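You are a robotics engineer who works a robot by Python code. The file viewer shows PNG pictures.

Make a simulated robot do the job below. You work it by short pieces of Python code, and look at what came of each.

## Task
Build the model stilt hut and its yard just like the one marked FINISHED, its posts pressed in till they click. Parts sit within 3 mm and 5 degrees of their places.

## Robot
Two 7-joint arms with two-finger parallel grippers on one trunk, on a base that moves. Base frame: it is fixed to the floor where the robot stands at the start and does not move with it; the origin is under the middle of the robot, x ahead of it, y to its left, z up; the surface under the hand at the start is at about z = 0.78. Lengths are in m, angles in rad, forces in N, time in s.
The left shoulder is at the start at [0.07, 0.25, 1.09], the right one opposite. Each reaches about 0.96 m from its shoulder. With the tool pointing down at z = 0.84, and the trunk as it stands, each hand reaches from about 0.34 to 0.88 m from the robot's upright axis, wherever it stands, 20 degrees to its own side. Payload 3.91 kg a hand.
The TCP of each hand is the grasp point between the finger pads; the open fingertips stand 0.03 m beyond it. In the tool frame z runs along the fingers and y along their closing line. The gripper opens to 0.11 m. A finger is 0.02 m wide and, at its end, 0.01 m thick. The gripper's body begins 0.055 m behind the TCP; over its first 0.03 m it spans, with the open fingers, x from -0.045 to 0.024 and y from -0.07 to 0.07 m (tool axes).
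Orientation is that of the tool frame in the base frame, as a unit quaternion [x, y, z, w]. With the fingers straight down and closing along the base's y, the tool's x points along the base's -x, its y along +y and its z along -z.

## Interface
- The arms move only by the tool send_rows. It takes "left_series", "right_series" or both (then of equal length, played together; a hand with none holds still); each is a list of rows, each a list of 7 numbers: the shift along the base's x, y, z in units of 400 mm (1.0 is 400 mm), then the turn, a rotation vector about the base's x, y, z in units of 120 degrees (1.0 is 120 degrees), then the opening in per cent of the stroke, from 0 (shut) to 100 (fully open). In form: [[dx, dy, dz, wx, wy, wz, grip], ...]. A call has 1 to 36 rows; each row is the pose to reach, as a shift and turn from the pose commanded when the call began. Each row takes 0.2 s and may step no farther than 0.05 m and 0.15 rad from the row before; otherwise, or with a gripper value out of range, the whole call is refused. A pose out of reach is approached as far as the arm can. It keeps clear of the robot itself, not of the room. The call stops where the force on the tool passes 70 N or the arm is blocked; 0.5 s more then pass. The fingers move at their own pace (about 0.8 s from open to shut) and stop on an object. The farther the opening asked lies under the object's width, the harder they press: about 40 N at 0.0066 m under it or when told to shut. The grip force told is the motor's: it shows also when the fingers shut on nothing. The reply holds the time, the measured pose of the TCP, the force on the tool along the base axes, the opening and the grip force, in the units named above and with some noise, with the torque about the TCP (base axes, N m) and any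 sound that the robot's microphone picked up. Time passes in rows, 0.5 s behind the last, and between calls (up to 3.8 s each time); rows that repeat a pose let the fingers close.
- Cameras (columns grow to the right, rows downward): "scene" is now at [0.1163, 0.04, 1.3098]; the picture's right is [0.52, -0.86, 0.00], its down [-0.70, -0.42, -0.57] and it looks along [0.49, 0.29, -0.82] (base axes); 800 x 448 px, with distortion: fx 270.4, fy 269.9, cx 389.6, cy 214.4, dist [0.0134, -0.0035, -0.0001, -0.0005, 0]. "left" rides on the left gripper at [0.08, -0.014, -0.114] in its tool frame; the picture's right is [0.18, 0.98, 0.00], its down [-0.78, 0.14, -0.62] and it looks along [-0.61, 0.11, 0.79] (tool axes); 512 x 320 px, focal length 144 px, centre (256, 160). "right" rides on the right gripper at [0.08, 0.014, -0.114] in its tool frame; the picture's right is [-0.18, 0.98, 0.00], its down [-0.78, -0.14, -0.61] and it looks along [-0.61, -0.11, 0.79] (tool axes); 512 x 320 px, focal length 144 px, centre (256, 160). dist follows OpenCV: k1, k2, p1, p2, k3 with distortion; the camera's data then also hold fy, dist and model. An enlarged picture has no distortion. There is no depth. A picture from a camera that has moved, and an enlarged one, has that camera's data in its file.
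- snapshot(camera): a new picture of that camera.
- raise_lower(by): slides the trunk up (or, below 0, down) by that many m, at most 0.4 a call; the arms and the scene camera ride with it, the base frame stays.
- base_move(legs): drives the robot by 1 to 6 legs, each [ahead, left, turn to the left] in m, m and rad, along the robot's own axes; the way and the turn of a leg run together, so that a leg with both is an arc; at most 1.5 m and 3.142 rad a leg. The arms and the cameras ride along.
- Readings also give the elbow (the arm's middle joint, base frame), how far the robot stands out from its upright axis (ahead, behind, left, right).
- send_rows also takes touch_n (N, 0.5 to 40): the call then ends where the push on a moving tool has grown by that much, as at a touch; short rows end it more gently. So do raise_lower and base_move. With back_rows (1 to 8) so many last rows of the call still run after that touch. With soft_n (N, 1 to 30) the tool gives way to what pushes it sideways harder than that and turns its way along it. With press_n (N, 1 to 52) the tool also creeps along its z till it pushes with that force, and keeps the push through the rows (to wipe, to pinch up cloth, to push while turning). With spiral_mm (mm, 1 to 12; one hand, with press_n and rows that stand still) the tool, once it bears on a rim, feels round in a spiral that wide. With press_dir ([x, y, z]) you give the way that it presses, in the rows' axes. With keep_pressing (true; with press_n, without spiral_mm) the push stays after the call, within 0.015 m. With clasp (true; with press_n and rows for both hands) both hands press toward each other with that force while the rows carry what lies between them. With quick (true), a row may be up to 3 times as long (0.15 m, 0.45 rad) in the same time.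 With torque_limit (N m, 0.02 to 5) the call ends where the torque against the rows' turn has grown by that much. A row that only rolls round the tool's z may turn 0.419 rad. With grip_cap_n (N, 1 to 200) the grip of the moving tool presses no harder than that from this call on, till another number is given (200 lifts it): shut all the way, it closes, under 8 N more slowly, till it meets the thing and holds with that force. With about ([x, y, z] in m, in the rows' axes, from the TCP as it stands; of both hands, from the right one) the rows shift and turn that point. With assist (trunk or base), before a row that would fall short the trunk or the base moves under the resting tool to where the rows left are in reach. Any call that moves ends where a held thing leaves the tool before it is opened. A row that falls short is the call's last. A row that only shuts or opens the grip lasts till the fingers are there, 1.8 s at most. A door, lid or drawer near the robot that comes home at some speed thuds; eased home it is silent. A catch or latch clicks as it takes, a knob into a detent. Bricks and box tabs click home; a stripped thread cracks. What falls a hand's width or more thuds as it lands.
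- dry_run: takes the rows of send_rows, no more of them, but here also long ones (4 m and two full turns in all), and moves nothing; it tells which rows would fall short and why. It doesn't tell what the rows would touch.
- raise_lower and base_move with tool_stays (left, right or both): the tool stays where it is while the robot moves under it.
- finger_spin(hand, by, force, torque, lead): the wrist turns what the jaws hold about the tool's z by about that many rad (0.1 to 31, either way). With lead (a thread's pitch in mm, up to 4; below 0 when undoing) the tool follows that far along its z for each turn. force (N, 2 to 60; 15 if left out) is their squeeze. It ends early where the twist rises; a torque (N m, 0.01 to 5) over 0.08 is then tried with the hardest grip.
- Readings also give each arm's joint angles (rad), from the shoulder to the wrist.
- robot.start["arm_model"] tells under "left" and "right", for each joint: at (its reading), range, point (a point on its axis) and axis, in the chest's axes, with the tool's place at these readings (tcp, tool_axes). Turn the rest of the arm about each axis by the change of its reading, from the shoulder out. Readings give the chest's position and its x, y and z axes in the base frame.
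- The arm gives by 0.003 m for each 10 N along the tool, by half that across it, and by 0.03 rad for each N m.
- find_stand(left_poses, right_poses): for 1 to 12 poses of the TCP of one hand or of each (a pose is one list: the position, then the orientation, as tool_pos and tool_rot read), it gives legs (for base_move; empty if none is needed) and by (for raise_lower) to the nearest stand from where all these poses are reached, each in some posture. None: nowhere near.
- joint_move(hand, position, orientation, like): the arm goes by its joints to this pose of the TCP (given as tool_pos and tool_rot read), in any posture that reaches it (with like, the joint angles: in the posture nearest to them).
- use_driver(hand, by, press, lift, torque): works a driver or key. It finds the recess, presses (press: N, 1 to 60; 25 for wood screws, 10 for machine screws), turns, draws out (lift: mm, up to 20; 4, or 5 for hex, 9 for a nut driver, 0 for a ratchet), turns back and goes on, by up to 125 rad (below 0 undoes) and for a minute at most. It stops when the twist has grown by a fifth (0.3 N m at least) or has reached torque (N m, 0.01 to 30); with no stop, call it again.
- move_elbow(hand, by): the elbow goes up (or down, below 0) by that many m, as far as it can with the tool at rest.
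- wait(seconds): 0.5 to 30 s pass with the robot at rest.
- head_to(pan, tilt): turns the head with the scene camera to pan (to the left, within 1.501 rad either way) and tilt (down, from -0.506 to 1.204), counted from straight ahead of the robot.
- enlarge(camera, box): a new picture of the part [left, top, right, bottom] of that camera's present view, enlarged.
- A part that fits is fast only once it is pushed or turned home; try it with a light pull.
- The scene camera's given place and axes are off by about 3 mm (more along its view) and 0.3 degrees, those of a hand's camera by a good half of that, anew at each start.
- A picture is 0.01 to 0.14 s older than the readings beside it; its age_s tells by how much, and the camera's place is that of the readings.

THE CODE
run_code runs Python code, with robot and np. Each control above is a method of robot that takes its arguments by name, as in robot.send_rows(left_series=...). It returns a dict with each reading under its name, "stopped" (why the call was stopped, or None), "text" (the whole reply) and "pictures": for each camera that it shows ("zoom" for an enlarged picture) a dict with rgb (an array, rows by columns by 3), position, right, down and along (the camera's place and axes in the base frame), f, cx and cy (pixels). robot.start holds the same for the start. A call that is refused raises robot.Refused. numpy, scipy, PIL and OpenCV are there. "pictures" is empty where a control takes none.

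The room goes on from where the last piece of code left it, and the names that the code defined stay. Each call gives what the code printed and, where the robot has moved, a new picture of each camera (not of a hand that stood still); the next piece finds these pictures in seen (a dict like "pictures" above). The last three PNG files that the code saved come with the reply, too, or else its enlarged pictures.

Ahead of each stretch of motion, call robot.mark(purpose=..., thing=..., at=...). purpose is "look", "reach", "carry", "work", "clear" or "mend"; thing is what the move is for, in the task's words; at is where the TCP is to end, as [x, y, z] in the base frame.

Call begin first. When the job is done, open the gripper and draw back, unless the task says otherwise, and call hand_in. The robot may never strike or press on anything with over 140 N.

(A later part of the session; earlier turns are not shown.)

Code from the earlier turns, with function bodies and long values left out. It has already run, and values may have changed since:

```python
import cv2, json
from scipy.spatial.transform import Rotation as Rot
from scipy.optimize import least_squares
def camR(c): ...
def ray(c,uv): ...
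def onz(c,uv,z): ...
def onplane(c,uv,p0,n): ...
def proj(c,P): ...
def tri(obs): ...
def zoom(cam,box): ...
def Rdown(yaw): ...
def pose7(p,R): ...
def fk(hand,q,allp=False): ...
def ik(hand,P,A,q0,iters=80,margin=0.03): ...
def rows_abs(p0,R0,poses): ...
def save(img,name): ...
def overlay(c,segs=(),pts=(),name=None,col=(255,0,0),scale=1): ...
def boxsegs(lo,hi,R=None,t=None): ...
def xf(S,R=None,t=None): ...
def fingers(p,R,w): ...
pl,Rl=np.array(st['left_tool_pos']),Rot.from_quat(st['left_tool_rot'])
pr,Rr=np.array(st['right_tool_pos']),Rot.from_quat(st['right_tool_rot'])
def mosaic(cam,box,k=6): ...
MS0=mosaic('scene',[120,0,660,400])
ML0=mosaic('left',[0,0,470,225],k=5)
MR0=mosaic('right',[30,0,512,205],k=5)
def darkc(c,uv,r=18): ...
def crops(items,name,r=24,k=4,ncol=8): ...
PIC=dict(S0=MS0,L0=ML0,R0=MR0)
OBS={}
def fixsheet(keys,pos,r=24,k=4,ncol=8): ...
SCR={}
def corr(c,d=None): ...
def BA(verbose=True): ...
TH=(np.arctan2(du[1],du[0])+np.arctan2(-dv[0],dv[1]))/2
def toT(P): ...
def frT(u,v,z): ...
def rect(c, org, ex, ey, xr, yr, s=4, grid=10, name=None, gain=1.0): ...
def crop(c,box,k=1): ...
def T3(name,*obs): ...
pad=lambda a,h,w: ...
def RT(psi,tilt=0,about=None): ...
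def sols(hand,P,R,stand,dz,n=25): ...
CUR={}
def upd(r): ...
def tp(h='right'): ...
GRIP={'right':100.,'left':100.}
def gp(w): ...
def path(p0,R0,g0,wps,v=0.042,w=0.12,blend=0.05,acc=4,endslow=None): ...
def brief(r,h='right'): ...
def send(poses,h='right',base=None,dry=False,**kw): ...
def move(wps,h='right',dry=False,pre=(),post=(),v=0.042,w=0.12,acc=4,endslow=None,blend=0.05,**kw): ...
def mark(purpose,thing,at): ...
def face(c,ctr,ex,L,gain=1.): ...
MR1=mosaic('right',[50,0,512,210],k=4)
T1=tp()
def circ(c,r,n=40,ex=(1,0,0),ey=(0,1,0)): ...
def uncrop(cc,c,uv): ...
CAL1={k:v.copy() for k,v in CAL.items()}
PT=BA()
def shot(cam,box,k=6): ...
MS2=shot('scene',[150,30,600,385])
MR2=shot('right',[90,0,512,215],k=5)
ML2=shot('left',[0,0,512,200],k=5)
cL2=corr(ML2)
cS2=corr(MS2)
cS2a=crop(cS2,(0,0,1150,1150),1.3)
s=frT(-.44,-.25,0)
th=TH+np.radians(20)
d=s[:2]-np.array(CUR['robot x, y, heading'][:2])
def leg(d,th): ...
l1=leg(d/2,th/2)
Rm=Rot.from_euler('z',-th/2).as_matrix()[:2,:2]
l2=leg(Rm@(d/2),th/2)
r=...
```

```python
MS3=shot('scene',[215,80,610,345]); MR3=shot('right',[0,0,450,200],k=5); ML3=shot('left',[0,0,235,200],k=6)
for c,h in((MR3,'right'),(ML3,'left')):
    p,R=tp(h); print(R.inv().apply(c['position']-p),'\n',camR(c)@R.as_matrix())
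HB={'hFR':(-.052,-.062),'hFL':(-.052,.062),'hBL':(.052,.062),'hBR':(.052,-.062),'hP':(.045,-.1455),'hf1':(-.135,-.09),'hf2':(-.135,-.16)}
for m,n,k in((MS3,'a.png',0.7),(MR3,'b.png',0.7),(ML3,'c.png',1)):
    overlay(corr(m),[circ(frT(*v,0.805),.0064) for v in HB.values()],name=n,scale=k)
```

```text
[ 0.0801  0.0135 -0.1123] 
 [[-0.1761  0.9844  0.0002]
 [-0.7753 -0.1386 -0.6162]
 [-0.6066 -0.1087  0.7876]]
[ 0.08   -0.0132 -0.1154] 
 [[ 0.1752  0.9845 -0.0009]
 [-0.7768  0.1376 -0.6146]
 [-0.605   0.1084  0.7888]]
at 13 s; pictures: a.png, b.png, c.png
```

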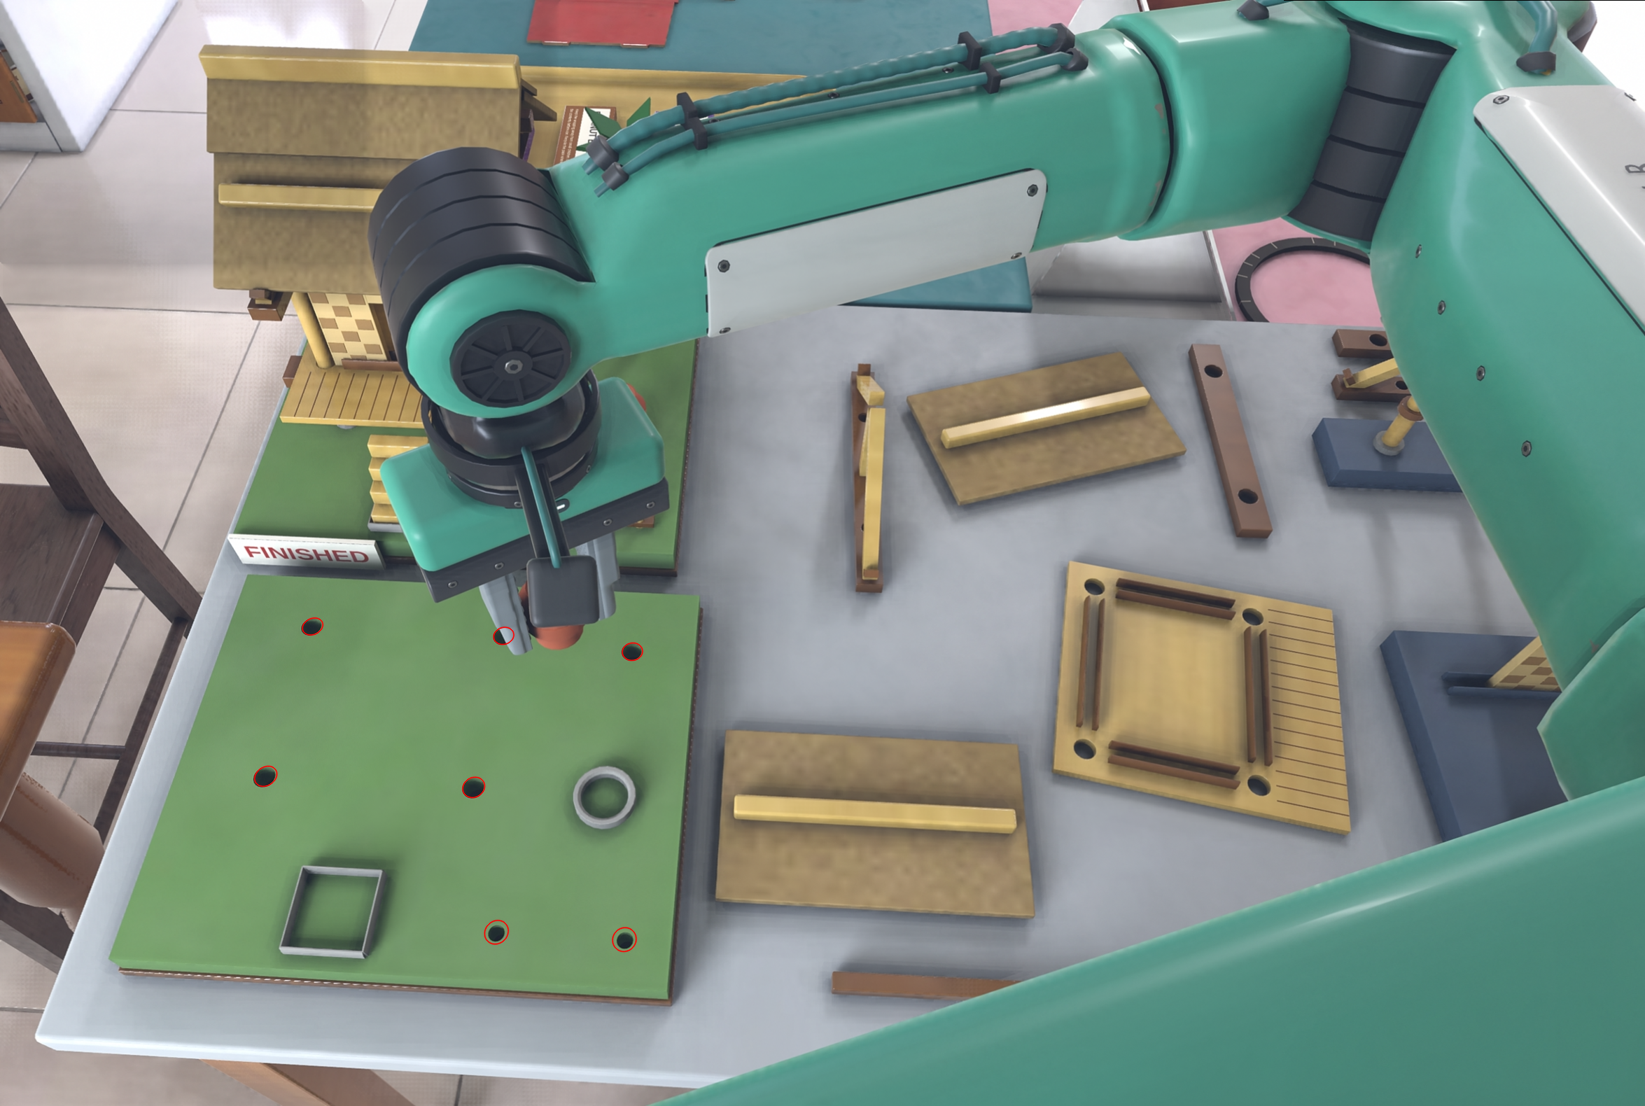

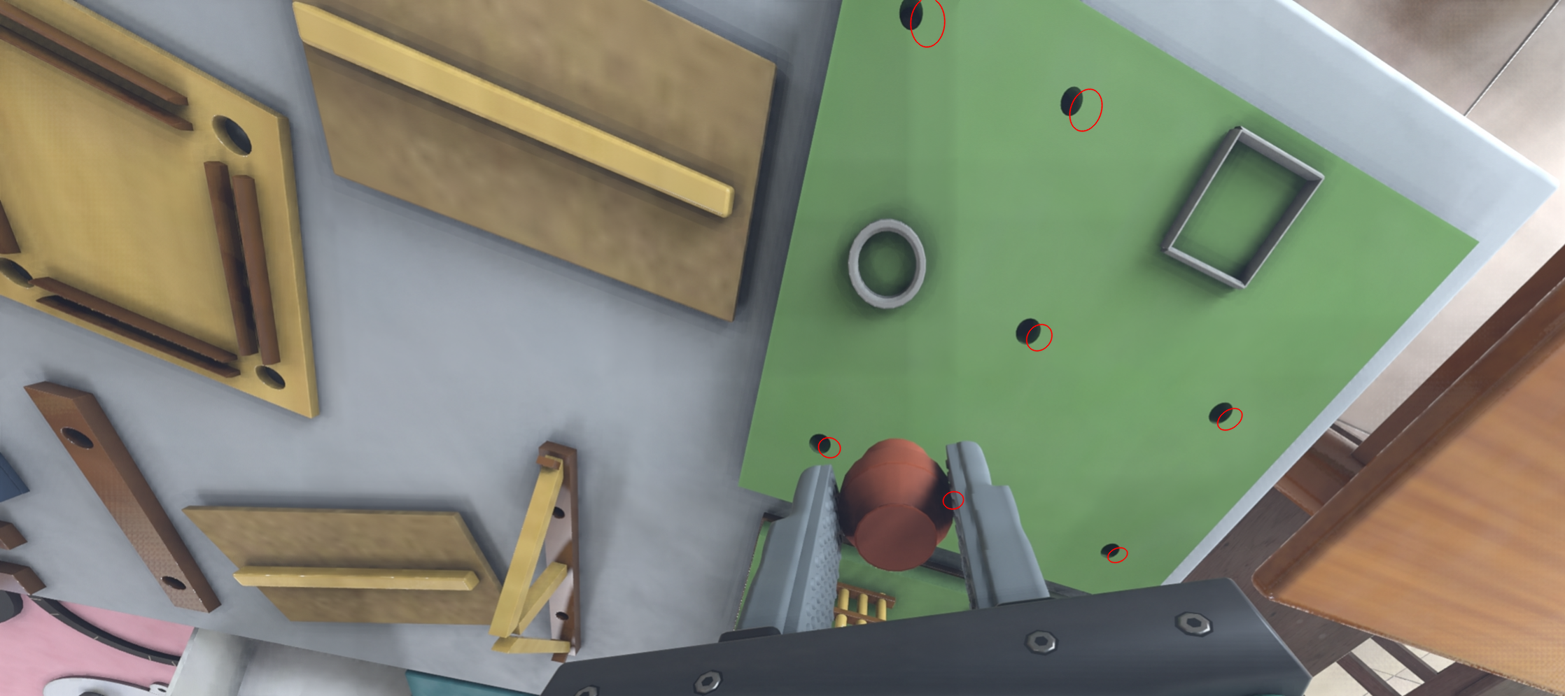

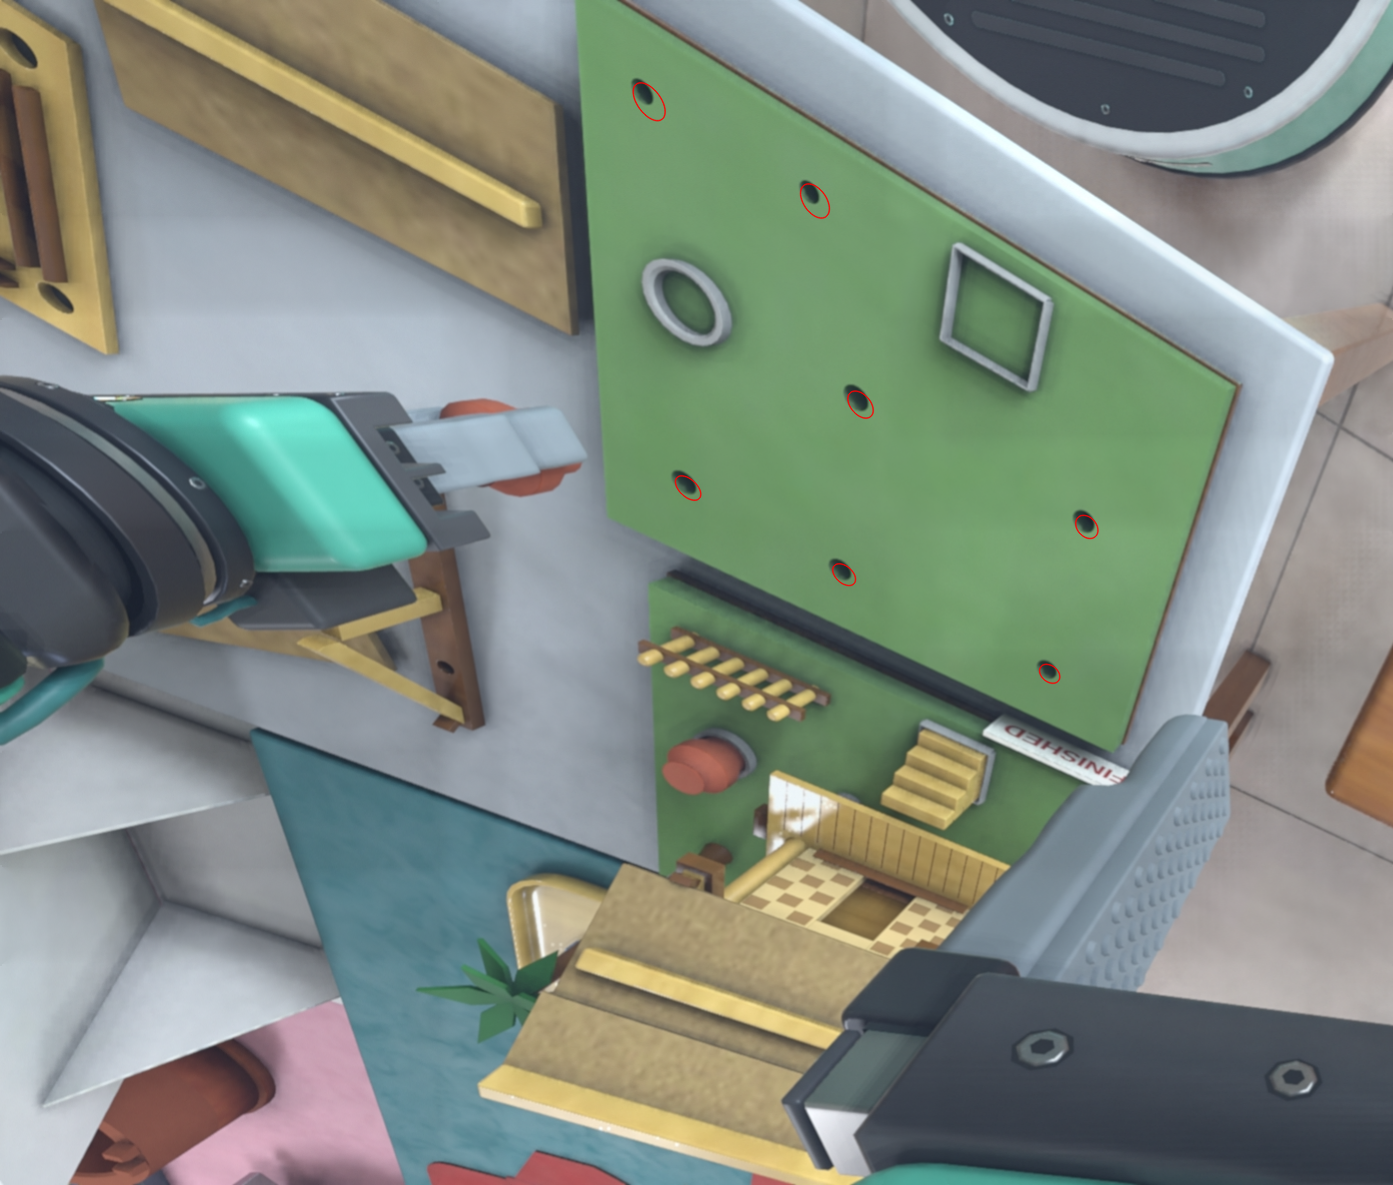

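```python
from scipy.ndimage import map_coordinates, gaussian_filter1d
def samp(c,P):
    sh=P.shape[:-1]; uv=proj(c,P.reshape(-1,3))-0.5
    out=cv2.remap(c['rgb'],uv[:,0].reshape(sh).astype(np.float32),uv[:,1].reshape(sh).astype(np.float32),cv2.INTER_CUBIC).astype(float)
    H,W_=c['rgb'].shape[:2]; ok=((uv[:,0]>2)&(uv[:,0]<W_-3)&(uv[:,1]>2)&(uv[:,1]<H-3)).reshape(sh)
    return out,ok
def fitcircle(c,P,r,ex=(1,0,0),ey=(0,1,0),search=0.006,n=48,angs=None):
    P=np.array(P,float); ex=np.array(ex,float); ey=np.array(ey,float)
    if search:
        s=0.0003; g=np.arange(-search-1.6*r,search+1.6*r,s); X,Y=np.meshgrid(g,g)
        im,ok=samp(c,P+X[...,None]*ex+Y[...,None]*ey); im=im.mean(2).astype(np.float32)
        t=np.arange(-1.5*r,1.5*r,s); D=np.hypot(*np.meshgrid(t,t)); tm=np.clip((D-r)/s,-1,1).astype(np.float32)
        m=cv2.matchTemplate(im,tm,cv2.TM_CCOEFF_NORMED); iy,ix=np.unravel_index(m.argmax(),m.shape)
        if m.max()<0.6: return None
        P=P+(g[ix]-t[0])*ex+(g[iy]-t[0])*ey
    th=np.linspace(0,2*np.pi,n,endpoint=False) if angs is None else np.radians(angs); rr=r
    for it,wd in enumerate((0.0015,0.0009)):
        rs=np.arange(rr-wd-0.0005,rr+wd+0.0005,0.00005); dirs=np.cos(th)[:,None]*ex+np.sin(th)[:,None]*ey
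        im,ok=samp(c,P+dirs[:,None,:]*rs[None,:,None])
        gr=np.linalg.norm(gaussian_filter1d(im,3,axis=1,order=1),axis=2)[:,10:-10]; rs=rs[10:-10]
        w=np.clip(gr-0.6*gr.max(1,keepdims=True),0,None); re=(w*rs).sum(1)/np.maximum(w.sum(1),1e-9); good=ok.all(1)&(gr.max(1)>0.25*np.median(gr.max(1)))
        if good.sum()<len(th)*0.5: return None
        xy=np.c_[re*np.cos(th),re*np.sin(th)][good]
        so=least_squares(lambda x:np.linalg.norm(xy-x[:2],axis=1)-x[2],[0,0,rr],loss='cauchy',f_scale=0.0001,x_scale=0.001)
        P=P+so.x[0]*ex+so.x[1]*ey; rr=so.x[2]
    return P,rr,np.median(np.abs(so.fun))
PIC.update(R1=MR1,S2=MS2,R2=MR2,L2=ML2,S3=MS3,R3=MR3,L3=ML3)
for m in(MS0,ML0,MR0): m['tool']={'left':(pl,Rl),'right':(pr,Rr)}
MR1['tool']={'right':T1}
CAL={k:v.copy() for k,v in CAL1.items()}
dk=(PT['dc1']+PT['dc2']+PT['dc3']+PT['dc4'])/4
HOLES={k:(frT(*v,0.805),.0064 if k[1]!='f' else .0045) for k,v in HB.items()}
HOLES.update({k:(PT[k],.0068) for k in('hb1a','hb1b')}); HOLES.update({k:(PT[k],.0048) for k in('ht1a','ht1b')})
for i,(a,b) in enumerate([(62,69.5),(62.5,-34.5),(-62,-35),(-62.5,69.5)]): HOLES['hd%d'%i]=(dk+np.array([a,b,0])*1e-3,.0068)
new=[]
for pn,m in PIC.items():
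    c=corr(m)
    for k,(P,r_) in HOLES.items():
        if (P-c['position'])@c['along']<0.05: continue
        uv=proj(c,P)
        if not(25<uv[0]<m['rgb'].shape[1]-25 and 25<uv[1]<m['rgb'].shape[0]-25): continue
        f=fitcircle(c,P,r_,search=0.007)
        if f is not None and abs(f[1]/r_-1)<0.1 and f[2]<0.00016:
            OBS[(k,pn)]=proj(c,f[0]); new.append((k,pn,round(f[1]*2000,1),round(f[2]*1e3,2)))
print(new)
crops([(k+p,PIC[p],OBS[(k,p)]) for k,p,_,_ in new],'a.png',r=30,k=2,ncol=13)
```

```text
[('hFR', 'S0', np.float64(12.6), np.float64(0.02)), ('hFL', 'S0', np.float64(12.6), np.float64(0.03)), ('hBL', 'S0', np.float64(12.5), np.float64(0.03)), ('hBR', 'S0', np.float64(12.6), np.float64(0.02)), ('hP', 'S0', np.float64(12.6), np.float64(0.03)), ('hf1', 'S0', np.float64(8.8), np.float64(0.02)), ('hf2', 'S0', np.float64(8.8), np.float64(0.02)), ('hb1a', 'S0', np.float64(13.6), np.float64(0.07)), ('hb1b', 'S0', np.float64(13.7), np.float64(0.04)), ('ht1a', 'S0', np.float64(9.5), np.float64(0.07)), ('ht1b', 'S0', np.float64(9.4), np.float64(0.06)), ('hd0', 'S0', np.float64(13.6), np.float64(0.04)), ('hd1', 'S0', np.float64(13.6), np.float64(0.05)), ('hd2', 'S0', np.float64(13.5), np.float64(0.03)), ('hd3', 'S0', np.float64(13.6), np.float64(0.04)), ('hFR', 'L0', np.float64(12.3), np.float64(0.05)), ('hFL', 'L0', np.float64(12.3), np.float64(0.06)), ('hBL', 'L0', np.float64(12.0), np.float64(0.04)), ('hBR', 'L0', np.float64(12.2), np.float64(0.04)), ('hP', 'L0', np.float64(12.2), np.float64(0.03)), ('hb1b', 'L0', np.float64(12.9), np.float64(0.04)), ('hd0', 'L0', np.float64(13.1), np.float64(0.03)), ('hd1', 'L0', np.float64(13.2), np.float64(0.08)), ('hd2', 'L0', np.float64(13.3), np.float64(0.04)), ('hd3', 'L0', np.float64(12.9), np.float64(0.07)), ('hb1a',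 'R0', np.float64(13.4), np.float64(0.06)), ('ht1a', 'R0', np.float64(9.4), np.float64(0.06)), ('ht1b', 'R0', np.float64(9.4), np.float64(0.07)), ('hd0', 'R0', np.float64(13.5), np.float64(0.04)), ('hd1', 'R0', np.float64(13.5), np.float64(0.06)), ('hb1a', 'R1', np.float64(13.4), np.float64(0.07)), ('ht1b', 'R1', np.float64(9.1), np.float64(0.14)), ('hd0', 'R1', np.float64(13.3), np.float64(0.06)), ('hd1', 'R1', np.float64(13.3), np.float64(0.05)), ('hd2', 'R1', np.float64(13.4), np.float64(0.05)), ('hFR', 'S2', np.float64(12.6), np.float64(0.02)), ('hFL', 'S2', np.float64(12.6), np.float64(0.03)), ('hBL', 'S2', np.float64(12.5), np.float64(0.04)), ('hBR', 'S2', np.float64(12.5), np.float64(0.04)), ('hP', 'S2', np.float64(12.5), np.float64(0.02)), ('hb1a', 'S2', np.float64(13.6), np.float64(0.08)), ('hb1b', 'S2', np.float64(13.7), np.float64(0.05)), ('ht1a', 'S2', np.float64(9.3), np.float64(0.08)), ('ht1b', 'S2', np.float64(9.3), np.float64(0.08)), ('hd0', 'S2', np.float64(13.6), np.float64(0.03)), ('hd1', 'S2', np.float64(13.6), np.float64(0.06)), ('hd2', 'S2', np.float64(13.5), np.float64(0.03)), ('hd3', 'S2', np.float64(13.6), np.float64(0.04)), ('hb1a', 'R2', np.float64(13.4), np.float64(0.09)), ('ht1a', 'R2', np.float64(9.2), np.float64(0.06)), ('ht1b', 'R2', np.float64(9.3), np.float64(0.09)), ('hd0', 'R2', np.float64(13.4), np.float64(0.05)), ('hd1', 'R2', np.float64(13.5), np.float64(0.04)), ('hd2', 'R2', np.float64(13.4), np.float64(0.03)), ('hd3', 'R2', np.float64(13.5), np.float64(0.06)), ('hFR', 'L2', np.float64(12.2), np.float64(0.06)), ('hFL', 'L2', np.float64(12.2), np.float64(0.06)), ('hBL', 'L2', np.float64(11.9), np.float64(0.07)), ('hBR', 'L2', np.float64(12.0), np.float64(0.04)), ('hP', 'L2', np.float64(12.0), np.float64(0.03)), ('hb1b', 'L2', np.float64(12.7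), np.float64(0.06)), ('hd0', 'L2', np.float64(12.4), np.float64(0.08)), ('hd1', 'L2', np.float64(12.9), np.float64(0.04)), ('hd2', 'L2', np.float64(12.9), np.float64(0.05)), ('hd3', 'L2', np.float64(12.8), np.float64(0.08)), ('hFR', 'S3', np.float64(12.6), np.float64(0.02)), ('hFL', 'S3', np.float64(12.6), np.float64(0.03)), ('hBL', 'S3', np.float64(12.6), np.float64(0.03)), ('hP', 'S3', np.float64(12.6), np.float64(0.02)), ('hf1', 'S3', np.float64(8.8), np.float64(0.02)), ('hf2', 'S3', np.float64(8.8), np.float64(0.03)), ('hb1a', 'S3', np.float64(13.7), np.float64(0.05)), ('hb1b', 'S3', np.float64(13.8), np.float64(0.06)), ('hd0', 'S3', np.float64(13.6), np.float64(0.04)), ('hd1', 'S3', np.float64(13.6), np.float64(0.03)), ('hd2', 'S3', np.float64(13.5), np.float64(0.04)), ('hd3', 'S3', np.float64(13.5), np.float64(0.05)), ('hFR', 'R3', np.float64(12.4), np.float64(0.02)), ('hFL', 'R3', np.float64(12.3), np.float64(0.02)), ('hBL', 'R3', np.float64(12.3), np.float64(0.03)), ('hP', 'R3', np.float64(12.4), np.float64(0.03)), ('hf1', 'R3', np.float64(8.7), np.float64(0.01)), ('hb1a', 'R3', np.float64(13.6), np.float64(0.07)), ('hb1b', 'R3', np.float64(13.6), np.float64(0.08)), ('ht1a', 'R3', np.float64(9.6), np.float64(0.05)), ('ht1b', 'R3', np.float64(9.3), np.float64(0.06)), ('hd0', 'R3', np.float64(13.4), np.float64(0.04)), ('hd3', 'R3', np.float64(13.5), np.float64(0.04)), ('hFR', 'L3', np.float64(12.3), np.float64(0.04)), ('hFL', 'L3', np.float64(12.2), np.float64(0.03)), ('hBL', 'L3', np.float64(12.2), np.float64(0.02)), ('hBR', 'L3', np.float64(12.2), np.float64(0.02)), ('hP', 'L3', np.float64(12.2), np.float64(0.05)), ('hf1', 'L3', np.float64(8.6), np.float64(0.02)), ('hf2', 'L3', np.float64(8.6), np.float64(0.04)), ('ht1b', 'L3', np.float64(9.0), np.float64(0.05)),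 ('hd0', 'L3', np.float64(13.1), np.float64(0.08))]
at 13 s; pictures: a.png
```

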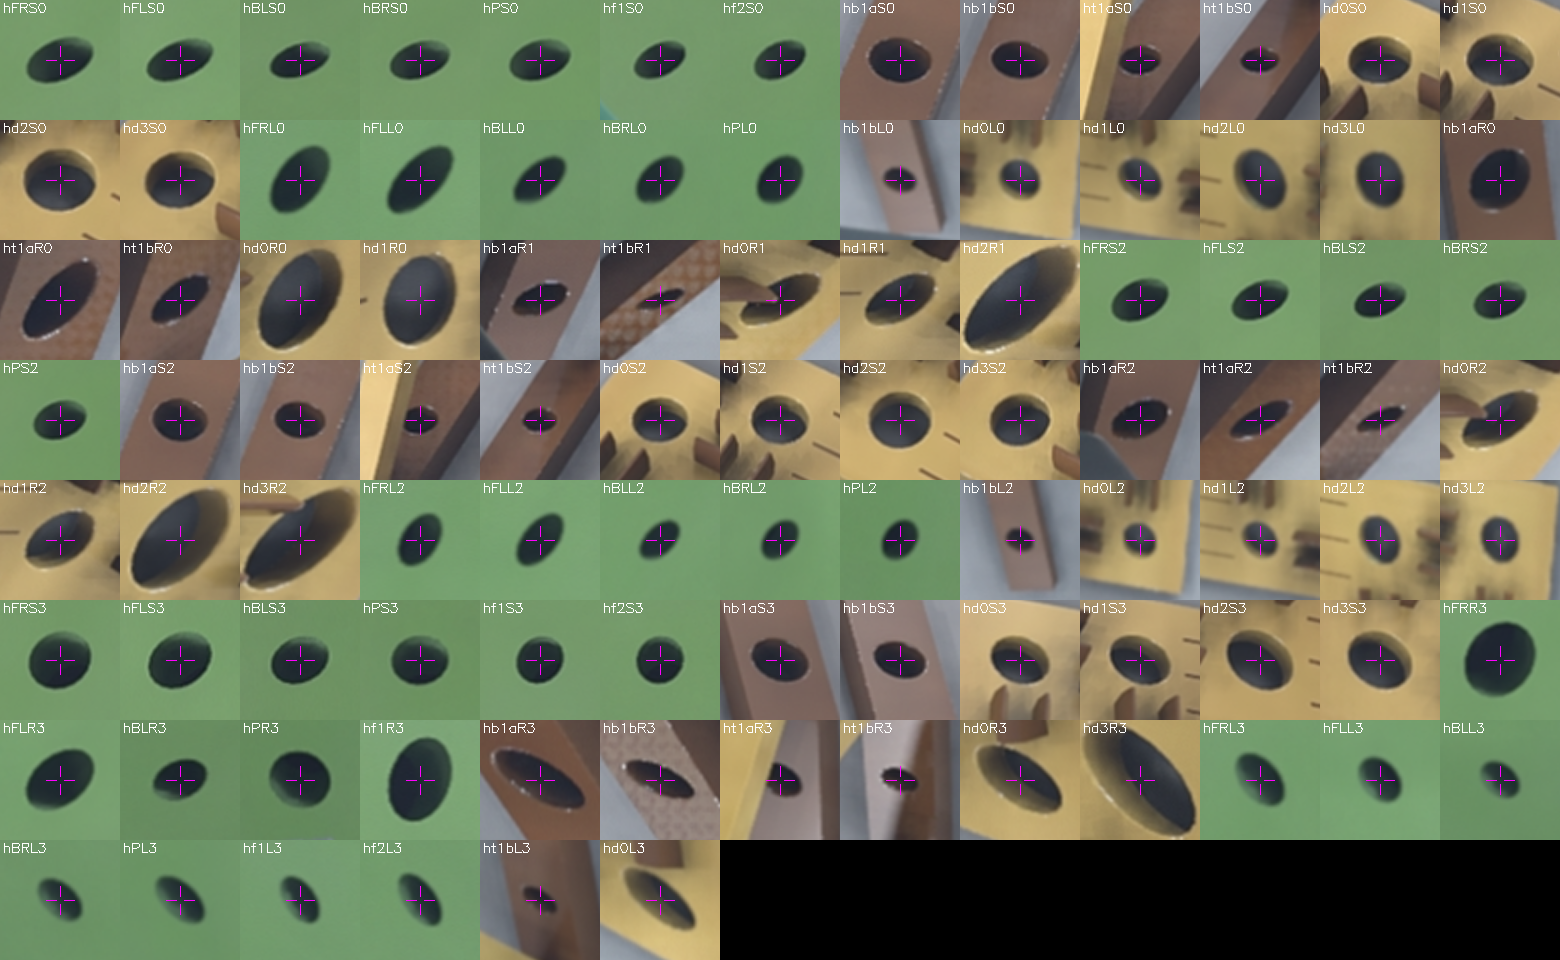

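```python
MOUNT0={'right':(np.array([0.08,0.014,-0.114]),np.array([[-0.178,0.984,0],[-0.776,-0.1405,-0.6148],[-0.605,-0.1095,0.7887]])),
        'left':(np.array([0.08,-0.014,-0.114]),np.array([[0.178,0.984,0],[-0.776,0.1405,-0.6148],[-0.605,0.1095,0.7887]]))}
for h in MOUNT0:
    u_,_,vt=np.linalg.svd(MOUNT0[h][1]); MOUNT0[h]=(MOUNT0[h][0],u_@vt)
def fromtool(m,pose=None):
    h=m['cam']; p,R=pose or m['tool'][h]; o=dict(m); t,A=MOUNT0[h]
    o['position']=p+R.apply(t); o['right'],o['down'],o['along']=A@R.as_matrix().T; return o
def BA2(mode,sp=0.001,sr=0.002,pics=None):
    pics=pics or list(PIC); ob={k:v for k,v in OBS.items() if k[1] in pics}
    names=sorted({k for k,p in ob if sum(1 for a in ob if a[0]==k)>1}); idx={n:i for i,n in enumerate(names)}; ob={k:v for k,v in ob.items() if k[0] in idx}
    B={p:(fromtool(PIC[p]) if mode=='tool' and PIC[p]['cam']!='scene' else PIC[p]) for p in pics}
    P0=np.array([tri([(corr(PIC[p]),uv) for (k,p),uv in ob.items() if k==n])[0] for n in names])
    cams=['scene','left','right']; npic=len(pics)
    x0=np.r_[np.concatenate([CAL[c] for c in cams]),[0.024,-0.065,0.046,0.025],np.zeros(6*npic),P0.ravel()]
    G={p:(np.array([idx[k] for k,q in ob if q==p]),np.array([uv for (k,q),uv in ob.items() if q==p]),np.array([0.3 if k[0]=='h' else 0.8 for k,q in ob if q==p])) for p in pics}
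    def cams_(x):
        cal={c:x[6*i:6*i+6] for i,c in enumerate(cams)}; C={}
        for i,p in enumerate(pics):
            c=corr(B[p],cal[PIC[p]['cam']]); d=x[22+6*i:28+6*i]; c['position']=c['position']+d[:3]
            c['right'],c['down'],c['along']=camR(c)@Rot.from_rotvec(d[3:]).as_matrix().T; C[p]=c
        return cal,C
    def res(x):
        cal,C=cams_(x); s=x[18:22]; P=x[22+6*npic:].reshape(-1,3); r=[]
        for p in pics:
            i,uv,sg=G[p]; r.append(((proj(C[p],P[i])-uv)/sg[:,None]).ravel())
        for (i,p,h),uv in SCR.items():
            y=[-s[2],-s[3],s[3],s[2]][i]; S=np.array([s[0],y,s[1]])
            if PIC[p]['cam']==h:
                c=corr(fromtool(PIC[p],(np.zeros(3),Rot.identity())),cal[h]); r.append((proj(c,S)-uv)/1.0)
        for c in cams: r.append(cal[c]/(np.r_[.003,.003,.004,[np.radians(.3)]*3]*(1 if c=='scene' else .6)))
        r.append((x[22:22+6*npic].reshape(-1,6)/np.r_[[sp]*3,[sr]*3]).ravel())
        return np.concatenate(r)
    so=least_squares(res,x0,x_scale=0.001,loss='soft_l1',f_scale=2); x=so.x; cal,C=cams_(x); sd=np.sqrt(np.diag(np.linalg.inv(so.jac.T@so.jac)))
    print(mode,'cost',so.cost,'screw',x[18:22])
    for i,c in enumerate(cams): print(c,(cal[c][:3]*1e3).round(2),np.degrees(cal[c][3:]).round(3),'sd',(sd[6*i:6*i+3]*1e3).round(2))
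    for i,p in enumerate(pics): print('  ',p,(x[22+6*i:25+6*i]*1e3).round(2),(x[25+6*i:28+6*i]*1e3).round(2))
    P={n:x[22+6*npic:].reshape(-1,3)[i] for n,i in idx.items()}
    print('dist',[round(np.linalg.norm(P[a]-P[b])*1e3,2) for a,b in[('hFR','hFL'),('hFR','hBR'),('hd0','hd1'),('hd1','hd2'),('hb1a','hb1b'),('ht1a','ht1b'),('hf1','hf2')]],P['hFR'],P['hd1'])
    return cal,C,P
A1=BA2('cam'); A2=BA2('tool')
```

```text
cam cost 43.216170636605696 screw [ 0.0248 -0.0664  0.044   0.0241]
scene [-3.43  0.25  7.44] [-0.249  0.1    0.155] sd [0.88 1.3  1.61]
left [-1.25  1.44 -0.92] [ 0.02   0.057 -0.009] sd [0.56 1.15 1.54]
right [-0.84  0.39  1.14] [ 0.089 -0.044 -0.04 ] sd [0.44 1.15 1.53]
   S0 [ 0.45  0.03 -0.31] [ 0.12 -0.01  0.13]
   L0 [ 0.29 -0.03 -1.04] [ 1.83 -0.   -0.61]
   R0 [ 0.01 -0.56 -0.43] [-2.02 -0.96  0.7 ]
   R1 [-0.18  0.06  1.14] [-0.72 -1.25  0.19]
   S2 [0.07 0.03 0.03] [ 0.   -0.47  0.04]
   R2 [ 0.09 -0.4   0.25] [0.39 0.75 0.39]
   L2 [ 0.12 -0.41 -0.61] [-0.78 -0.01 -1.25]
   S3 [-0.43  0.47 -0.02] [ 0.16 -0.08  0.29]
   R3 [-0.18  1.03  1.44] [ 1.76  1.82 -1.07]
   L3 [-0.25 -0.14 -0.17] [-0.05  0.33  0.87]
dist [np.float64(124.18), np.float64(104.15), np.float64(104.18), np.float64(124.18), np.float64(124.14), np.float64(104.11), np.float64(70.1)] [0.2528 0.6907 0.8044] [0.4994 0.2364 0.7851]
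tool cost 42.447192394716325 screw [ 0.024  -0.0648  0.0458  0.0251]
scene [-3.26  0.18  7.29] [-0.188  0.11   0.191] sd [0.86 1.28 1.63]
left [-1.65  0.59 -2.17] [-0.015  0.025 -0.011] sd [0.56 1.11 1.57]
right [-0.54 -0.5  -0.01] [ 0.048 -0.02  -0.041] sd [0.44 1.12 1.56]
   S0 [ 0.34  0.18 -0.11] [0.27 0.09 0.2 ]
   L0 [-0.01 -0.91 -0.48] [ 0.65 -1.    0.27]
   R0 [0.13 0.95 0.02] [-0.32 -0.21 -2.88]
   R1 [ 0.2  -0.2   0.08] [0.31 0.04 0.99]
   S2 [ 0.07  0.23 -0.02] [ 0.18 -0.38  0.11]
   R2 [-0.73 -0.52  0.65] [-2.24  0.1  -0.2 ]
   L2 [0.14 0.04 0.01] [0.48 0.46 0.6 ]
   S3 [-0.43  0.08 -0.16] [-0.27 -0.05  0.22]
   R3 [ 0.62  0.03 -0.23] [2.36 0.76 1.77]
   L3 [-0.36  0.1   0.26] [-0.17  0.79 -1.8 ]
dist [np.float64(123.92), np.float64(103.94), np.float64(103.99), np.float64(123.93), np.float64(123.9), np.float64(103.9), np.float64(69.97)] [0.2516 0.6893 0.8052] [0.4981 0.2359 0.786 ]
at 13 s; pictures: none, as the robot has not moved
```

```python
def avgcam(m):
    if m['cam']=='scene': return m
    a=fromtool(m); o=dict(m); o['position']=(np.array(m['position'])+a['position'])/2
    u_,_,vt=np.linalg.svd(camR(m)+camR(a)); o['right'],o['down'],o['along']=u_@vt; return o
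PICRAW=dict(PIC); PIC={k:avgcam(m) for k,m in PICRAW.items()}
CAL,CAMS,PT=BA2('cam',sp=0.0006,sr=0.0015)
H4=np.array([PT[k] for k in('hFR','hFL','hBR','hBL')]); O=H4.mean(0)
du=(PT['hBR']+PT['hBL']-PT['hFR']-PT['hFL'])/2; dv=(PT['hFL']+PT['hBL']-PT['hFR']-PT['hBR'])/2
TH=(np.arctan2(du[1],du[0])+np.arctan2(-dv[0],dv[1]))/2
U=np.array([np.cos(TH),np.sin(TH),0]);V=np.array([-np.sin(TH),np.cos(TH),0]); ZB=O[2]; print(O,np.degrees(TH))
for k,v in PT.items(): print(k,(toT(v)*1e3).round(1),end='; ')
def look(cam,box,k=6): return corr(avgcam(shot(cam,box,k)))
def intool(c):
    # the same picture with its pose in the tool frame
    return corr(fromtool(c,(np.zeros(3),Rot.identity())))
def tool_of(c):
    # tool pose that goes with a (corrected or refined) hand picture
    t=intool(c); R=Rot.from_matrix(camR(c).T@camR(t)); return np.array(c['position'])-R.apply(t['position']),R
a=[rect(CAMS[p],frT(-.055,-.14,ZB+.006),-V,U,(-25,25),(-25,25),s=9,grid=5) for p in('S3','R3','L3')]
b=[rect(CAMS[p],frT(-.127,0,ZB+.006),-V,U,(-25,25),(-25,25),s=9,grid=5) for p in('S3','R3','L3')]
save(np.vstack([np.hstack(a),np.hstack(b)]),'a.png')
ct=intool(MR3); f=fitcircle(ct,[0,0,0.001],0.0115,search=0); print(f)
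rect(ct,[0,0,0.001],[0,1,0],[1,0,0],(-30,30),(-30,30),s=10,grid=5,name='b.png')
```

```text
cam cost 43.08239355413283 screw [ 0.024  -0.0655  0.0451  0.0247]
scene [-3.44  0.26  7.68] [-0.249  0.105  0.17 ] sd [0.61 1.12 1.42]
left [-1.54  1.14 -1.38] [ 0.026  0.04  -0.023] sd [0.38 1.06 1.42]
right [-0.62  0.08  0.71] [ 0.094 -0.037 -0.05 ] sd [0.3  1.06 1.41]
   S0 [ 0.39  0.05 -0.16] [0.12 0.03 0.07]
   L0 [ 0.12 -0.32 -0.76] [ 1.15 -0.45 -0.11]
   R0 [ 0.05  0.2  -0.21] [-0.97 -0.47 -1.11]
   R1 [ 0.03 -0.03  0.5 ] [-0.1  -0.58  0.58]
   S2 [0.04 0.03 0.03] [ 0.04 -0.42  0.01]
   R2 [-0.31 -0.42  0.27] [-0.73  0.46  0.09]
   L2 [ 0.04 -0.06 -0.31] [-0.23  0.22 -0.26]
   S3 [-0.4   0.18  0.02] [0.03 0.09 0.2 ]
   R3 [0.3  0.43 0.56] [1.99 0.99 0.33]
   L3 [-0.26 -0.06  0.02] [-0.3   0.44 -0.41]
dist [np.float64(124.04), np.float64(104.04), np.float64(104.08), np.float64(124.04), np.float64(124.0), np.float64(104.0), np.float64(70.03)] [0.2526 0.6902 0.8049] [0.4991 0.2363 0.7855]
[0.2922 0.7607 0.8048] 10.639332375436156
dc1 [ 145.6 -436.6  785.8]; dc2 [ 115.  -607.8  785.5]; dc3 [ -42.3 -579.4  785.3]; dc4 [ -11.8 -408.7  785.3]; door_nr [  49.5 -950.   877.5]; hBL [ 52.   62.  804.8]; hBR [ 52.  -62.  804.8]; hFL [-52.   62.  804.8]; hFR [-52.  -62.  804.9]; hP [  45.  -145.   804.8]; hb1a [ 206.8 -569.7  789.5]; hb1b [ 330.8 -568.8  789.5]; hd0 [ 124.8 -451.1  785.5]; hd1 [ 106.5 -553.6  785.5]; hd2 [ -15.6 -531.7  785.6]; hd3 [   2.7 -429.2  785.6]; hf1 [-135.   -90.   804.9]; hf2 [-135.1 -160.   804.8]; ht1a [ 163.1 -298.   789.6]; ht1b [ 267.1 -297.   789.5]; p1 [ 253.5 -675.5  954.7]; p3 [ 252.9 -795.3  955. ]; p4 [ 252.4 -855.1  955.3]; plain_fl [  55.4 -680.5  877.3]; plain_nl [  49.1 -680.8  877.5]; plain_nr [  49.2 -789.7  877.7]; ra1 [   1.4 -386.6  790.2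]; ra2 [   1.1 -206.7  789.8]; ra3 [-104.4 -386.7  790. ]; rb1 [ 248.4 -532.8  789.1]; rb2 [ 190.4 -362.7  789.6]; rb3 [ 289.9 -329.9  790.5]; rb4 [ 347.9 -499.6  790.2]; w2 [  55.3 -789.8  877.7]; w3 [  55.2 -949.8  877.7]; winA_fl [ -44.7 -691.   878. ]; winA_fr [ -44.8 -779.8  878.2]; winB_fl [ -44.6 -850.8  877.8]; winB_fr [ -44.9 -939.7  878. ]; (array([-0.0002,  0.0008,  0.001 ]), np.float64(0.011513410401569772), np.float64(0.00037159557525553825))
at 13 s; pictures: a.png, b.png
```

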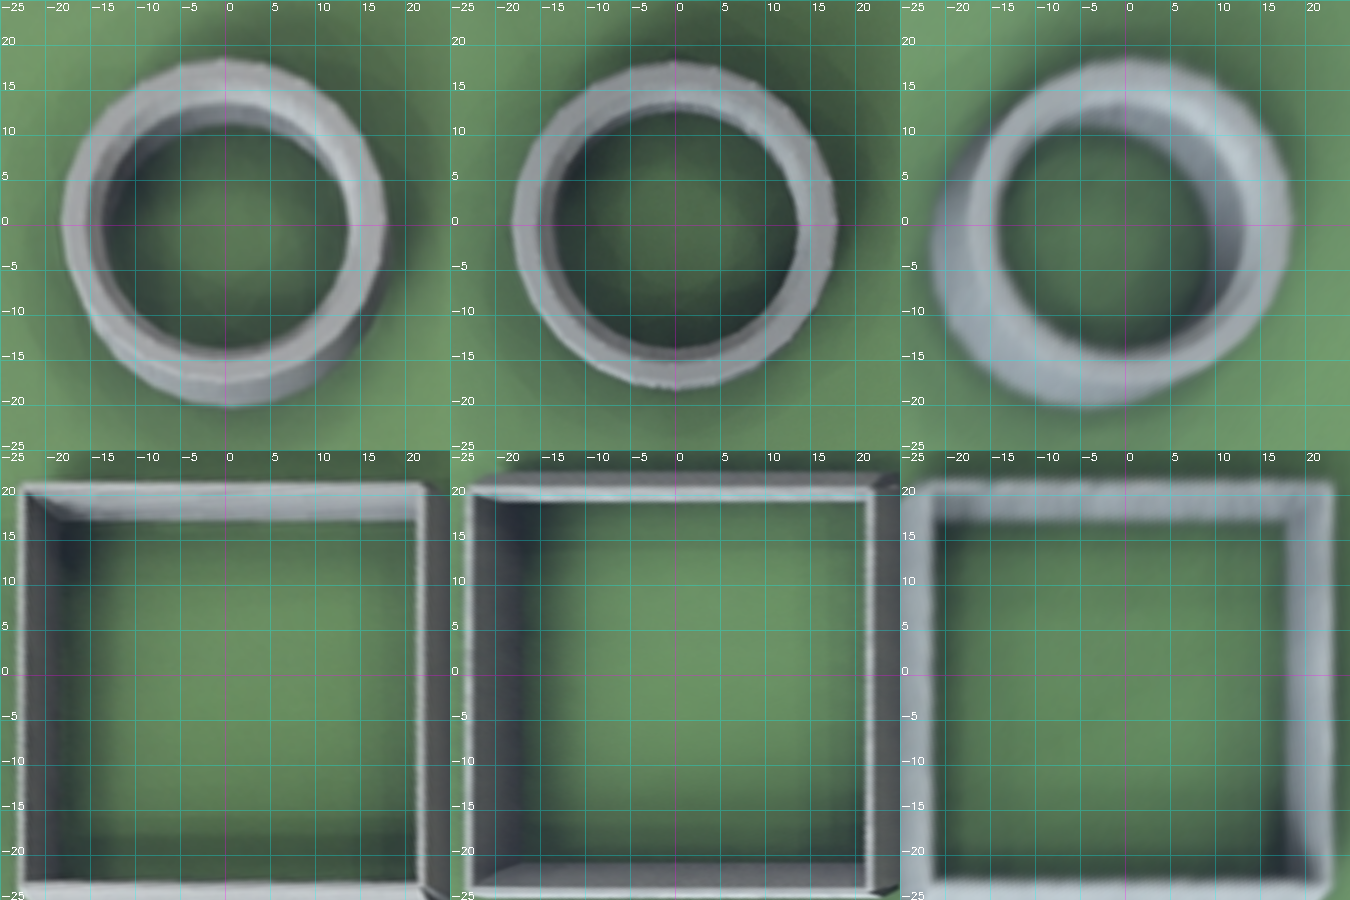

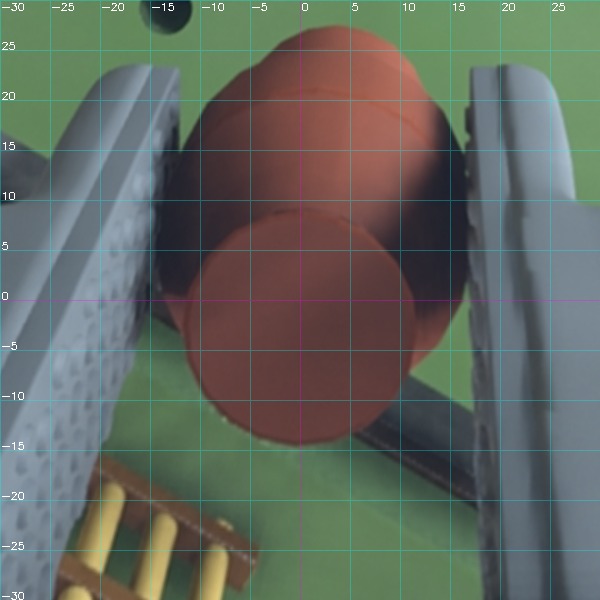

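```python
p,R=tool_of(CAMS['R3']); A=R.as_matrix(); print(toT(p)*1e3,toT(tp()[0])*1e3)
def jarsegs(x,z): return [circ([x,0,z+dz],r) for dz,r in[(0,.0118),(.014,.018),(.026,.018),(.036,.013),(.042,.013)]]
sg=xf(jarsegs(-.0035,.002),R,p)+fingers(p,R,0.036)
def view(c,P,half,k=2):
    uv=proj(c,P); hp=half*c['f']/np.dot(np.array(P)-c['position'],c['along']); 
    kk=k if k<20 else k/(2*hp); o=dict(c); n=int(2*hp*kk)
    M=np.array([[kk,0,n/2-uv[0]*kk+0.5*kk-0.5],[0,kk,n/2-uv[1]*kk+0.5*kk-0.5]])
    o['rgb']=cv2.warpAffine(c['rgb'],M,(n if k<20 else int(k),)*2,flags=cv2.INTER_CUBIC); o['f']=c['f']*kk; o['cx']=(c['cx']-uv[0])*kk+n/2; o['cy']=(c['cy']-uv[1])*kk+n/2; return o
save(np.hstack([overlay(view(CAMS[k],p+R.apply([0,0,.02]),0.045,520),sg) for k in('R3','L3','S3')]),'a.png')
```

```text
[ -14.697  -122.8415  964.3147] [ -15.1407 -123.3201  964.5   ]
at 13 s; pictures: a.png
```

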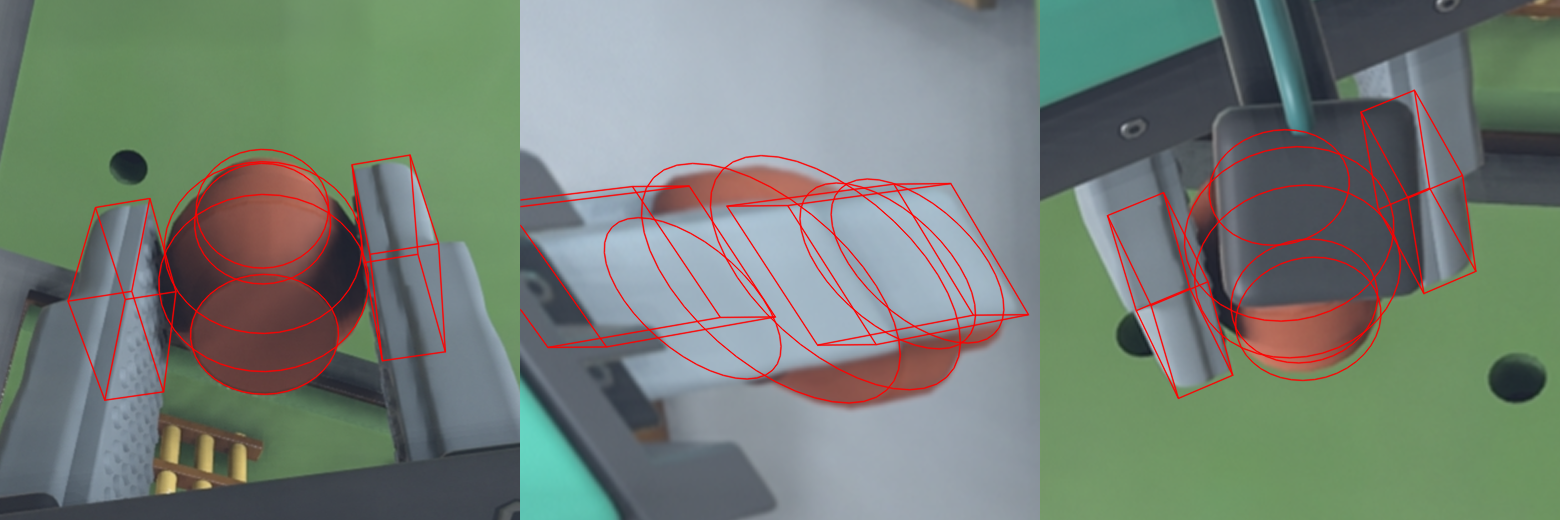

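```python
def for_part(P,R,off): return np.array(P)-R.apply(off)
RJ=RT(30.8); offJ=np.array([-.0047,0,.0435]); ringP=frT(-.055,-.14,ZB)
a=for_part(ringP+[0,0,.05],RJ,offJ); b=for_part(ringP+[0,0,.011],RJ,offJ)
mark('carry','jar',for_part(ringP,RJ,offJ))
r=move([(a,RJ,GRIP['right']),(b,RJ,GRIP['right'])],v=0.03,acc=3)
def P_(w): return tuple(np.round(toT(w)*1e3,1))
def boxat(cam,P,half):
    c=corr(dict(robot.snapshot(camera=cam)['pictures'][cam],cam=cam)); uv=proj(c,P); hp=half*c['f']/np.dot(np.array(P)-c['position'],c['along']); return np.r_[uv-hp,uv+hp]
def refine(c,holes,verbose=True,sp=0.0006,sr=0.0015,search=0.004):
    # refine a picture's pose on known holes {name:(P,r)}
    ob=[]
    for k,(P,r_) in holes.items():
        if (P-c['position'])@c['along']<0.03: continue
        uv=proj(c,P)
        if not(10<uv[0]<c['rgb'].shape[1]-10 and 10<uv[1]<c['rgb'].shape[0]-10): continue
        f=fitcircle(c,P,r_,search=search)
        if f is not None and abs(f[1]/r_-1)<0.08 and f[2]<0.00012: ob.append((k,P,proj(c,f[0])))
    if not ob:
        print('no holes'); return c
    def mk(d):
        o=dict(c); o['position']=c['position']+d[:3]; o['right'],o['down'],o['along']=camR(c)@Rot.from_rotvec(d[3:]).as_matrix().T; return o
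    so=least_squares(lambda d:np.r_[np.concatenate([(proj(mk(d),P)-uv)/0.3 for k,P,uv in ob]),d[:3]/sp,d[3:]/sr],np.zeros(6),x_scale=.001,loss='soft_l1',f_scale=2)
    if verbose: print('refine',c['cam'],[o[0] for o in ob],(so.x*1e3).round(2),'res px',np.abs(so.fun[:-6]*0.3).max().round(2))
    return mk(so.x)
BH={k:(frT(*v,ZB),.0063 if k[1]!='f' else .0044) for k,v in {'hFR':(-.052,-.062),'hFL':(-.052,.062),'hBL':(.052,.062),'hBR':(.052,-.062),'hP':(.045,-.145),'hf1':(-.135,-.09),'hf2':(-.135,-.16)}.items()}
cr=refine(look('right',[130,0,470,200],5),BH); p,R=tool_of(cr); print(P_(p),P_(tp()[0]),'jar bottom',P_(p+R.apply(offJ)))
cs=refine(look('scene',[240,215,400,325]),BH); cl=refine(look('left',[95,0,215,125]),BH)
sg=[circ(ringP+[0,0,.006],.018),circ(p+R.apply(offJ),.0125)]
save(np.hstack([overlay(view(c,ringP+[0,0,.02],0.045,520),sg) for c in(cr,cl,cs)]),'a.png')
```

```text
t 14.3 stopped None | T [ -57.5 -141.3  859.4] psi 30.94 zdir [ 0.002   0.0004 -1.    ] | F [1.5, 0.0, -0.6] M [-0.01, -0.01, 0.02] w 0.0348 gf 19.5
   q [1.286, 0.419, -1.747, 2.086, 1.194, -1.452, 1.525] elbow [  96. -479. 1101.] ["right joints allow a turn about the tool's z of: [1.745, -4.712]"]
refine right ['hFR', 'hFL', 'hf1', 'hf2'] [-0.71 -0.03  0.14 -0.51  0.74 -0.99] res px 0.08
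(np.float64(-58.3), np.float64(-141.8), np.float64(858.6)) (np.float64(-57.5), np.float64(-141.3), np.float64(859.4)) jar bottom (np.float64(-54.2), np.float64(-139.3), np.float64(815.2))
refine scene ['hFR', 'hFL', 'hBL', 'hf1', 'hf2'] [-0.06  0.17 -0.2   0.17  0.37  0.1 ] res px 0.08
refine left ['hFR', 'hFL', 'hBL', 'hBR', 'hP', 'hf1', 'hf2'] [-0.15 -0.13 -0.16 -0.25  0.43 -0.5 ] res px 0.06
at 14 s; pictures: scene, right, a.png
```

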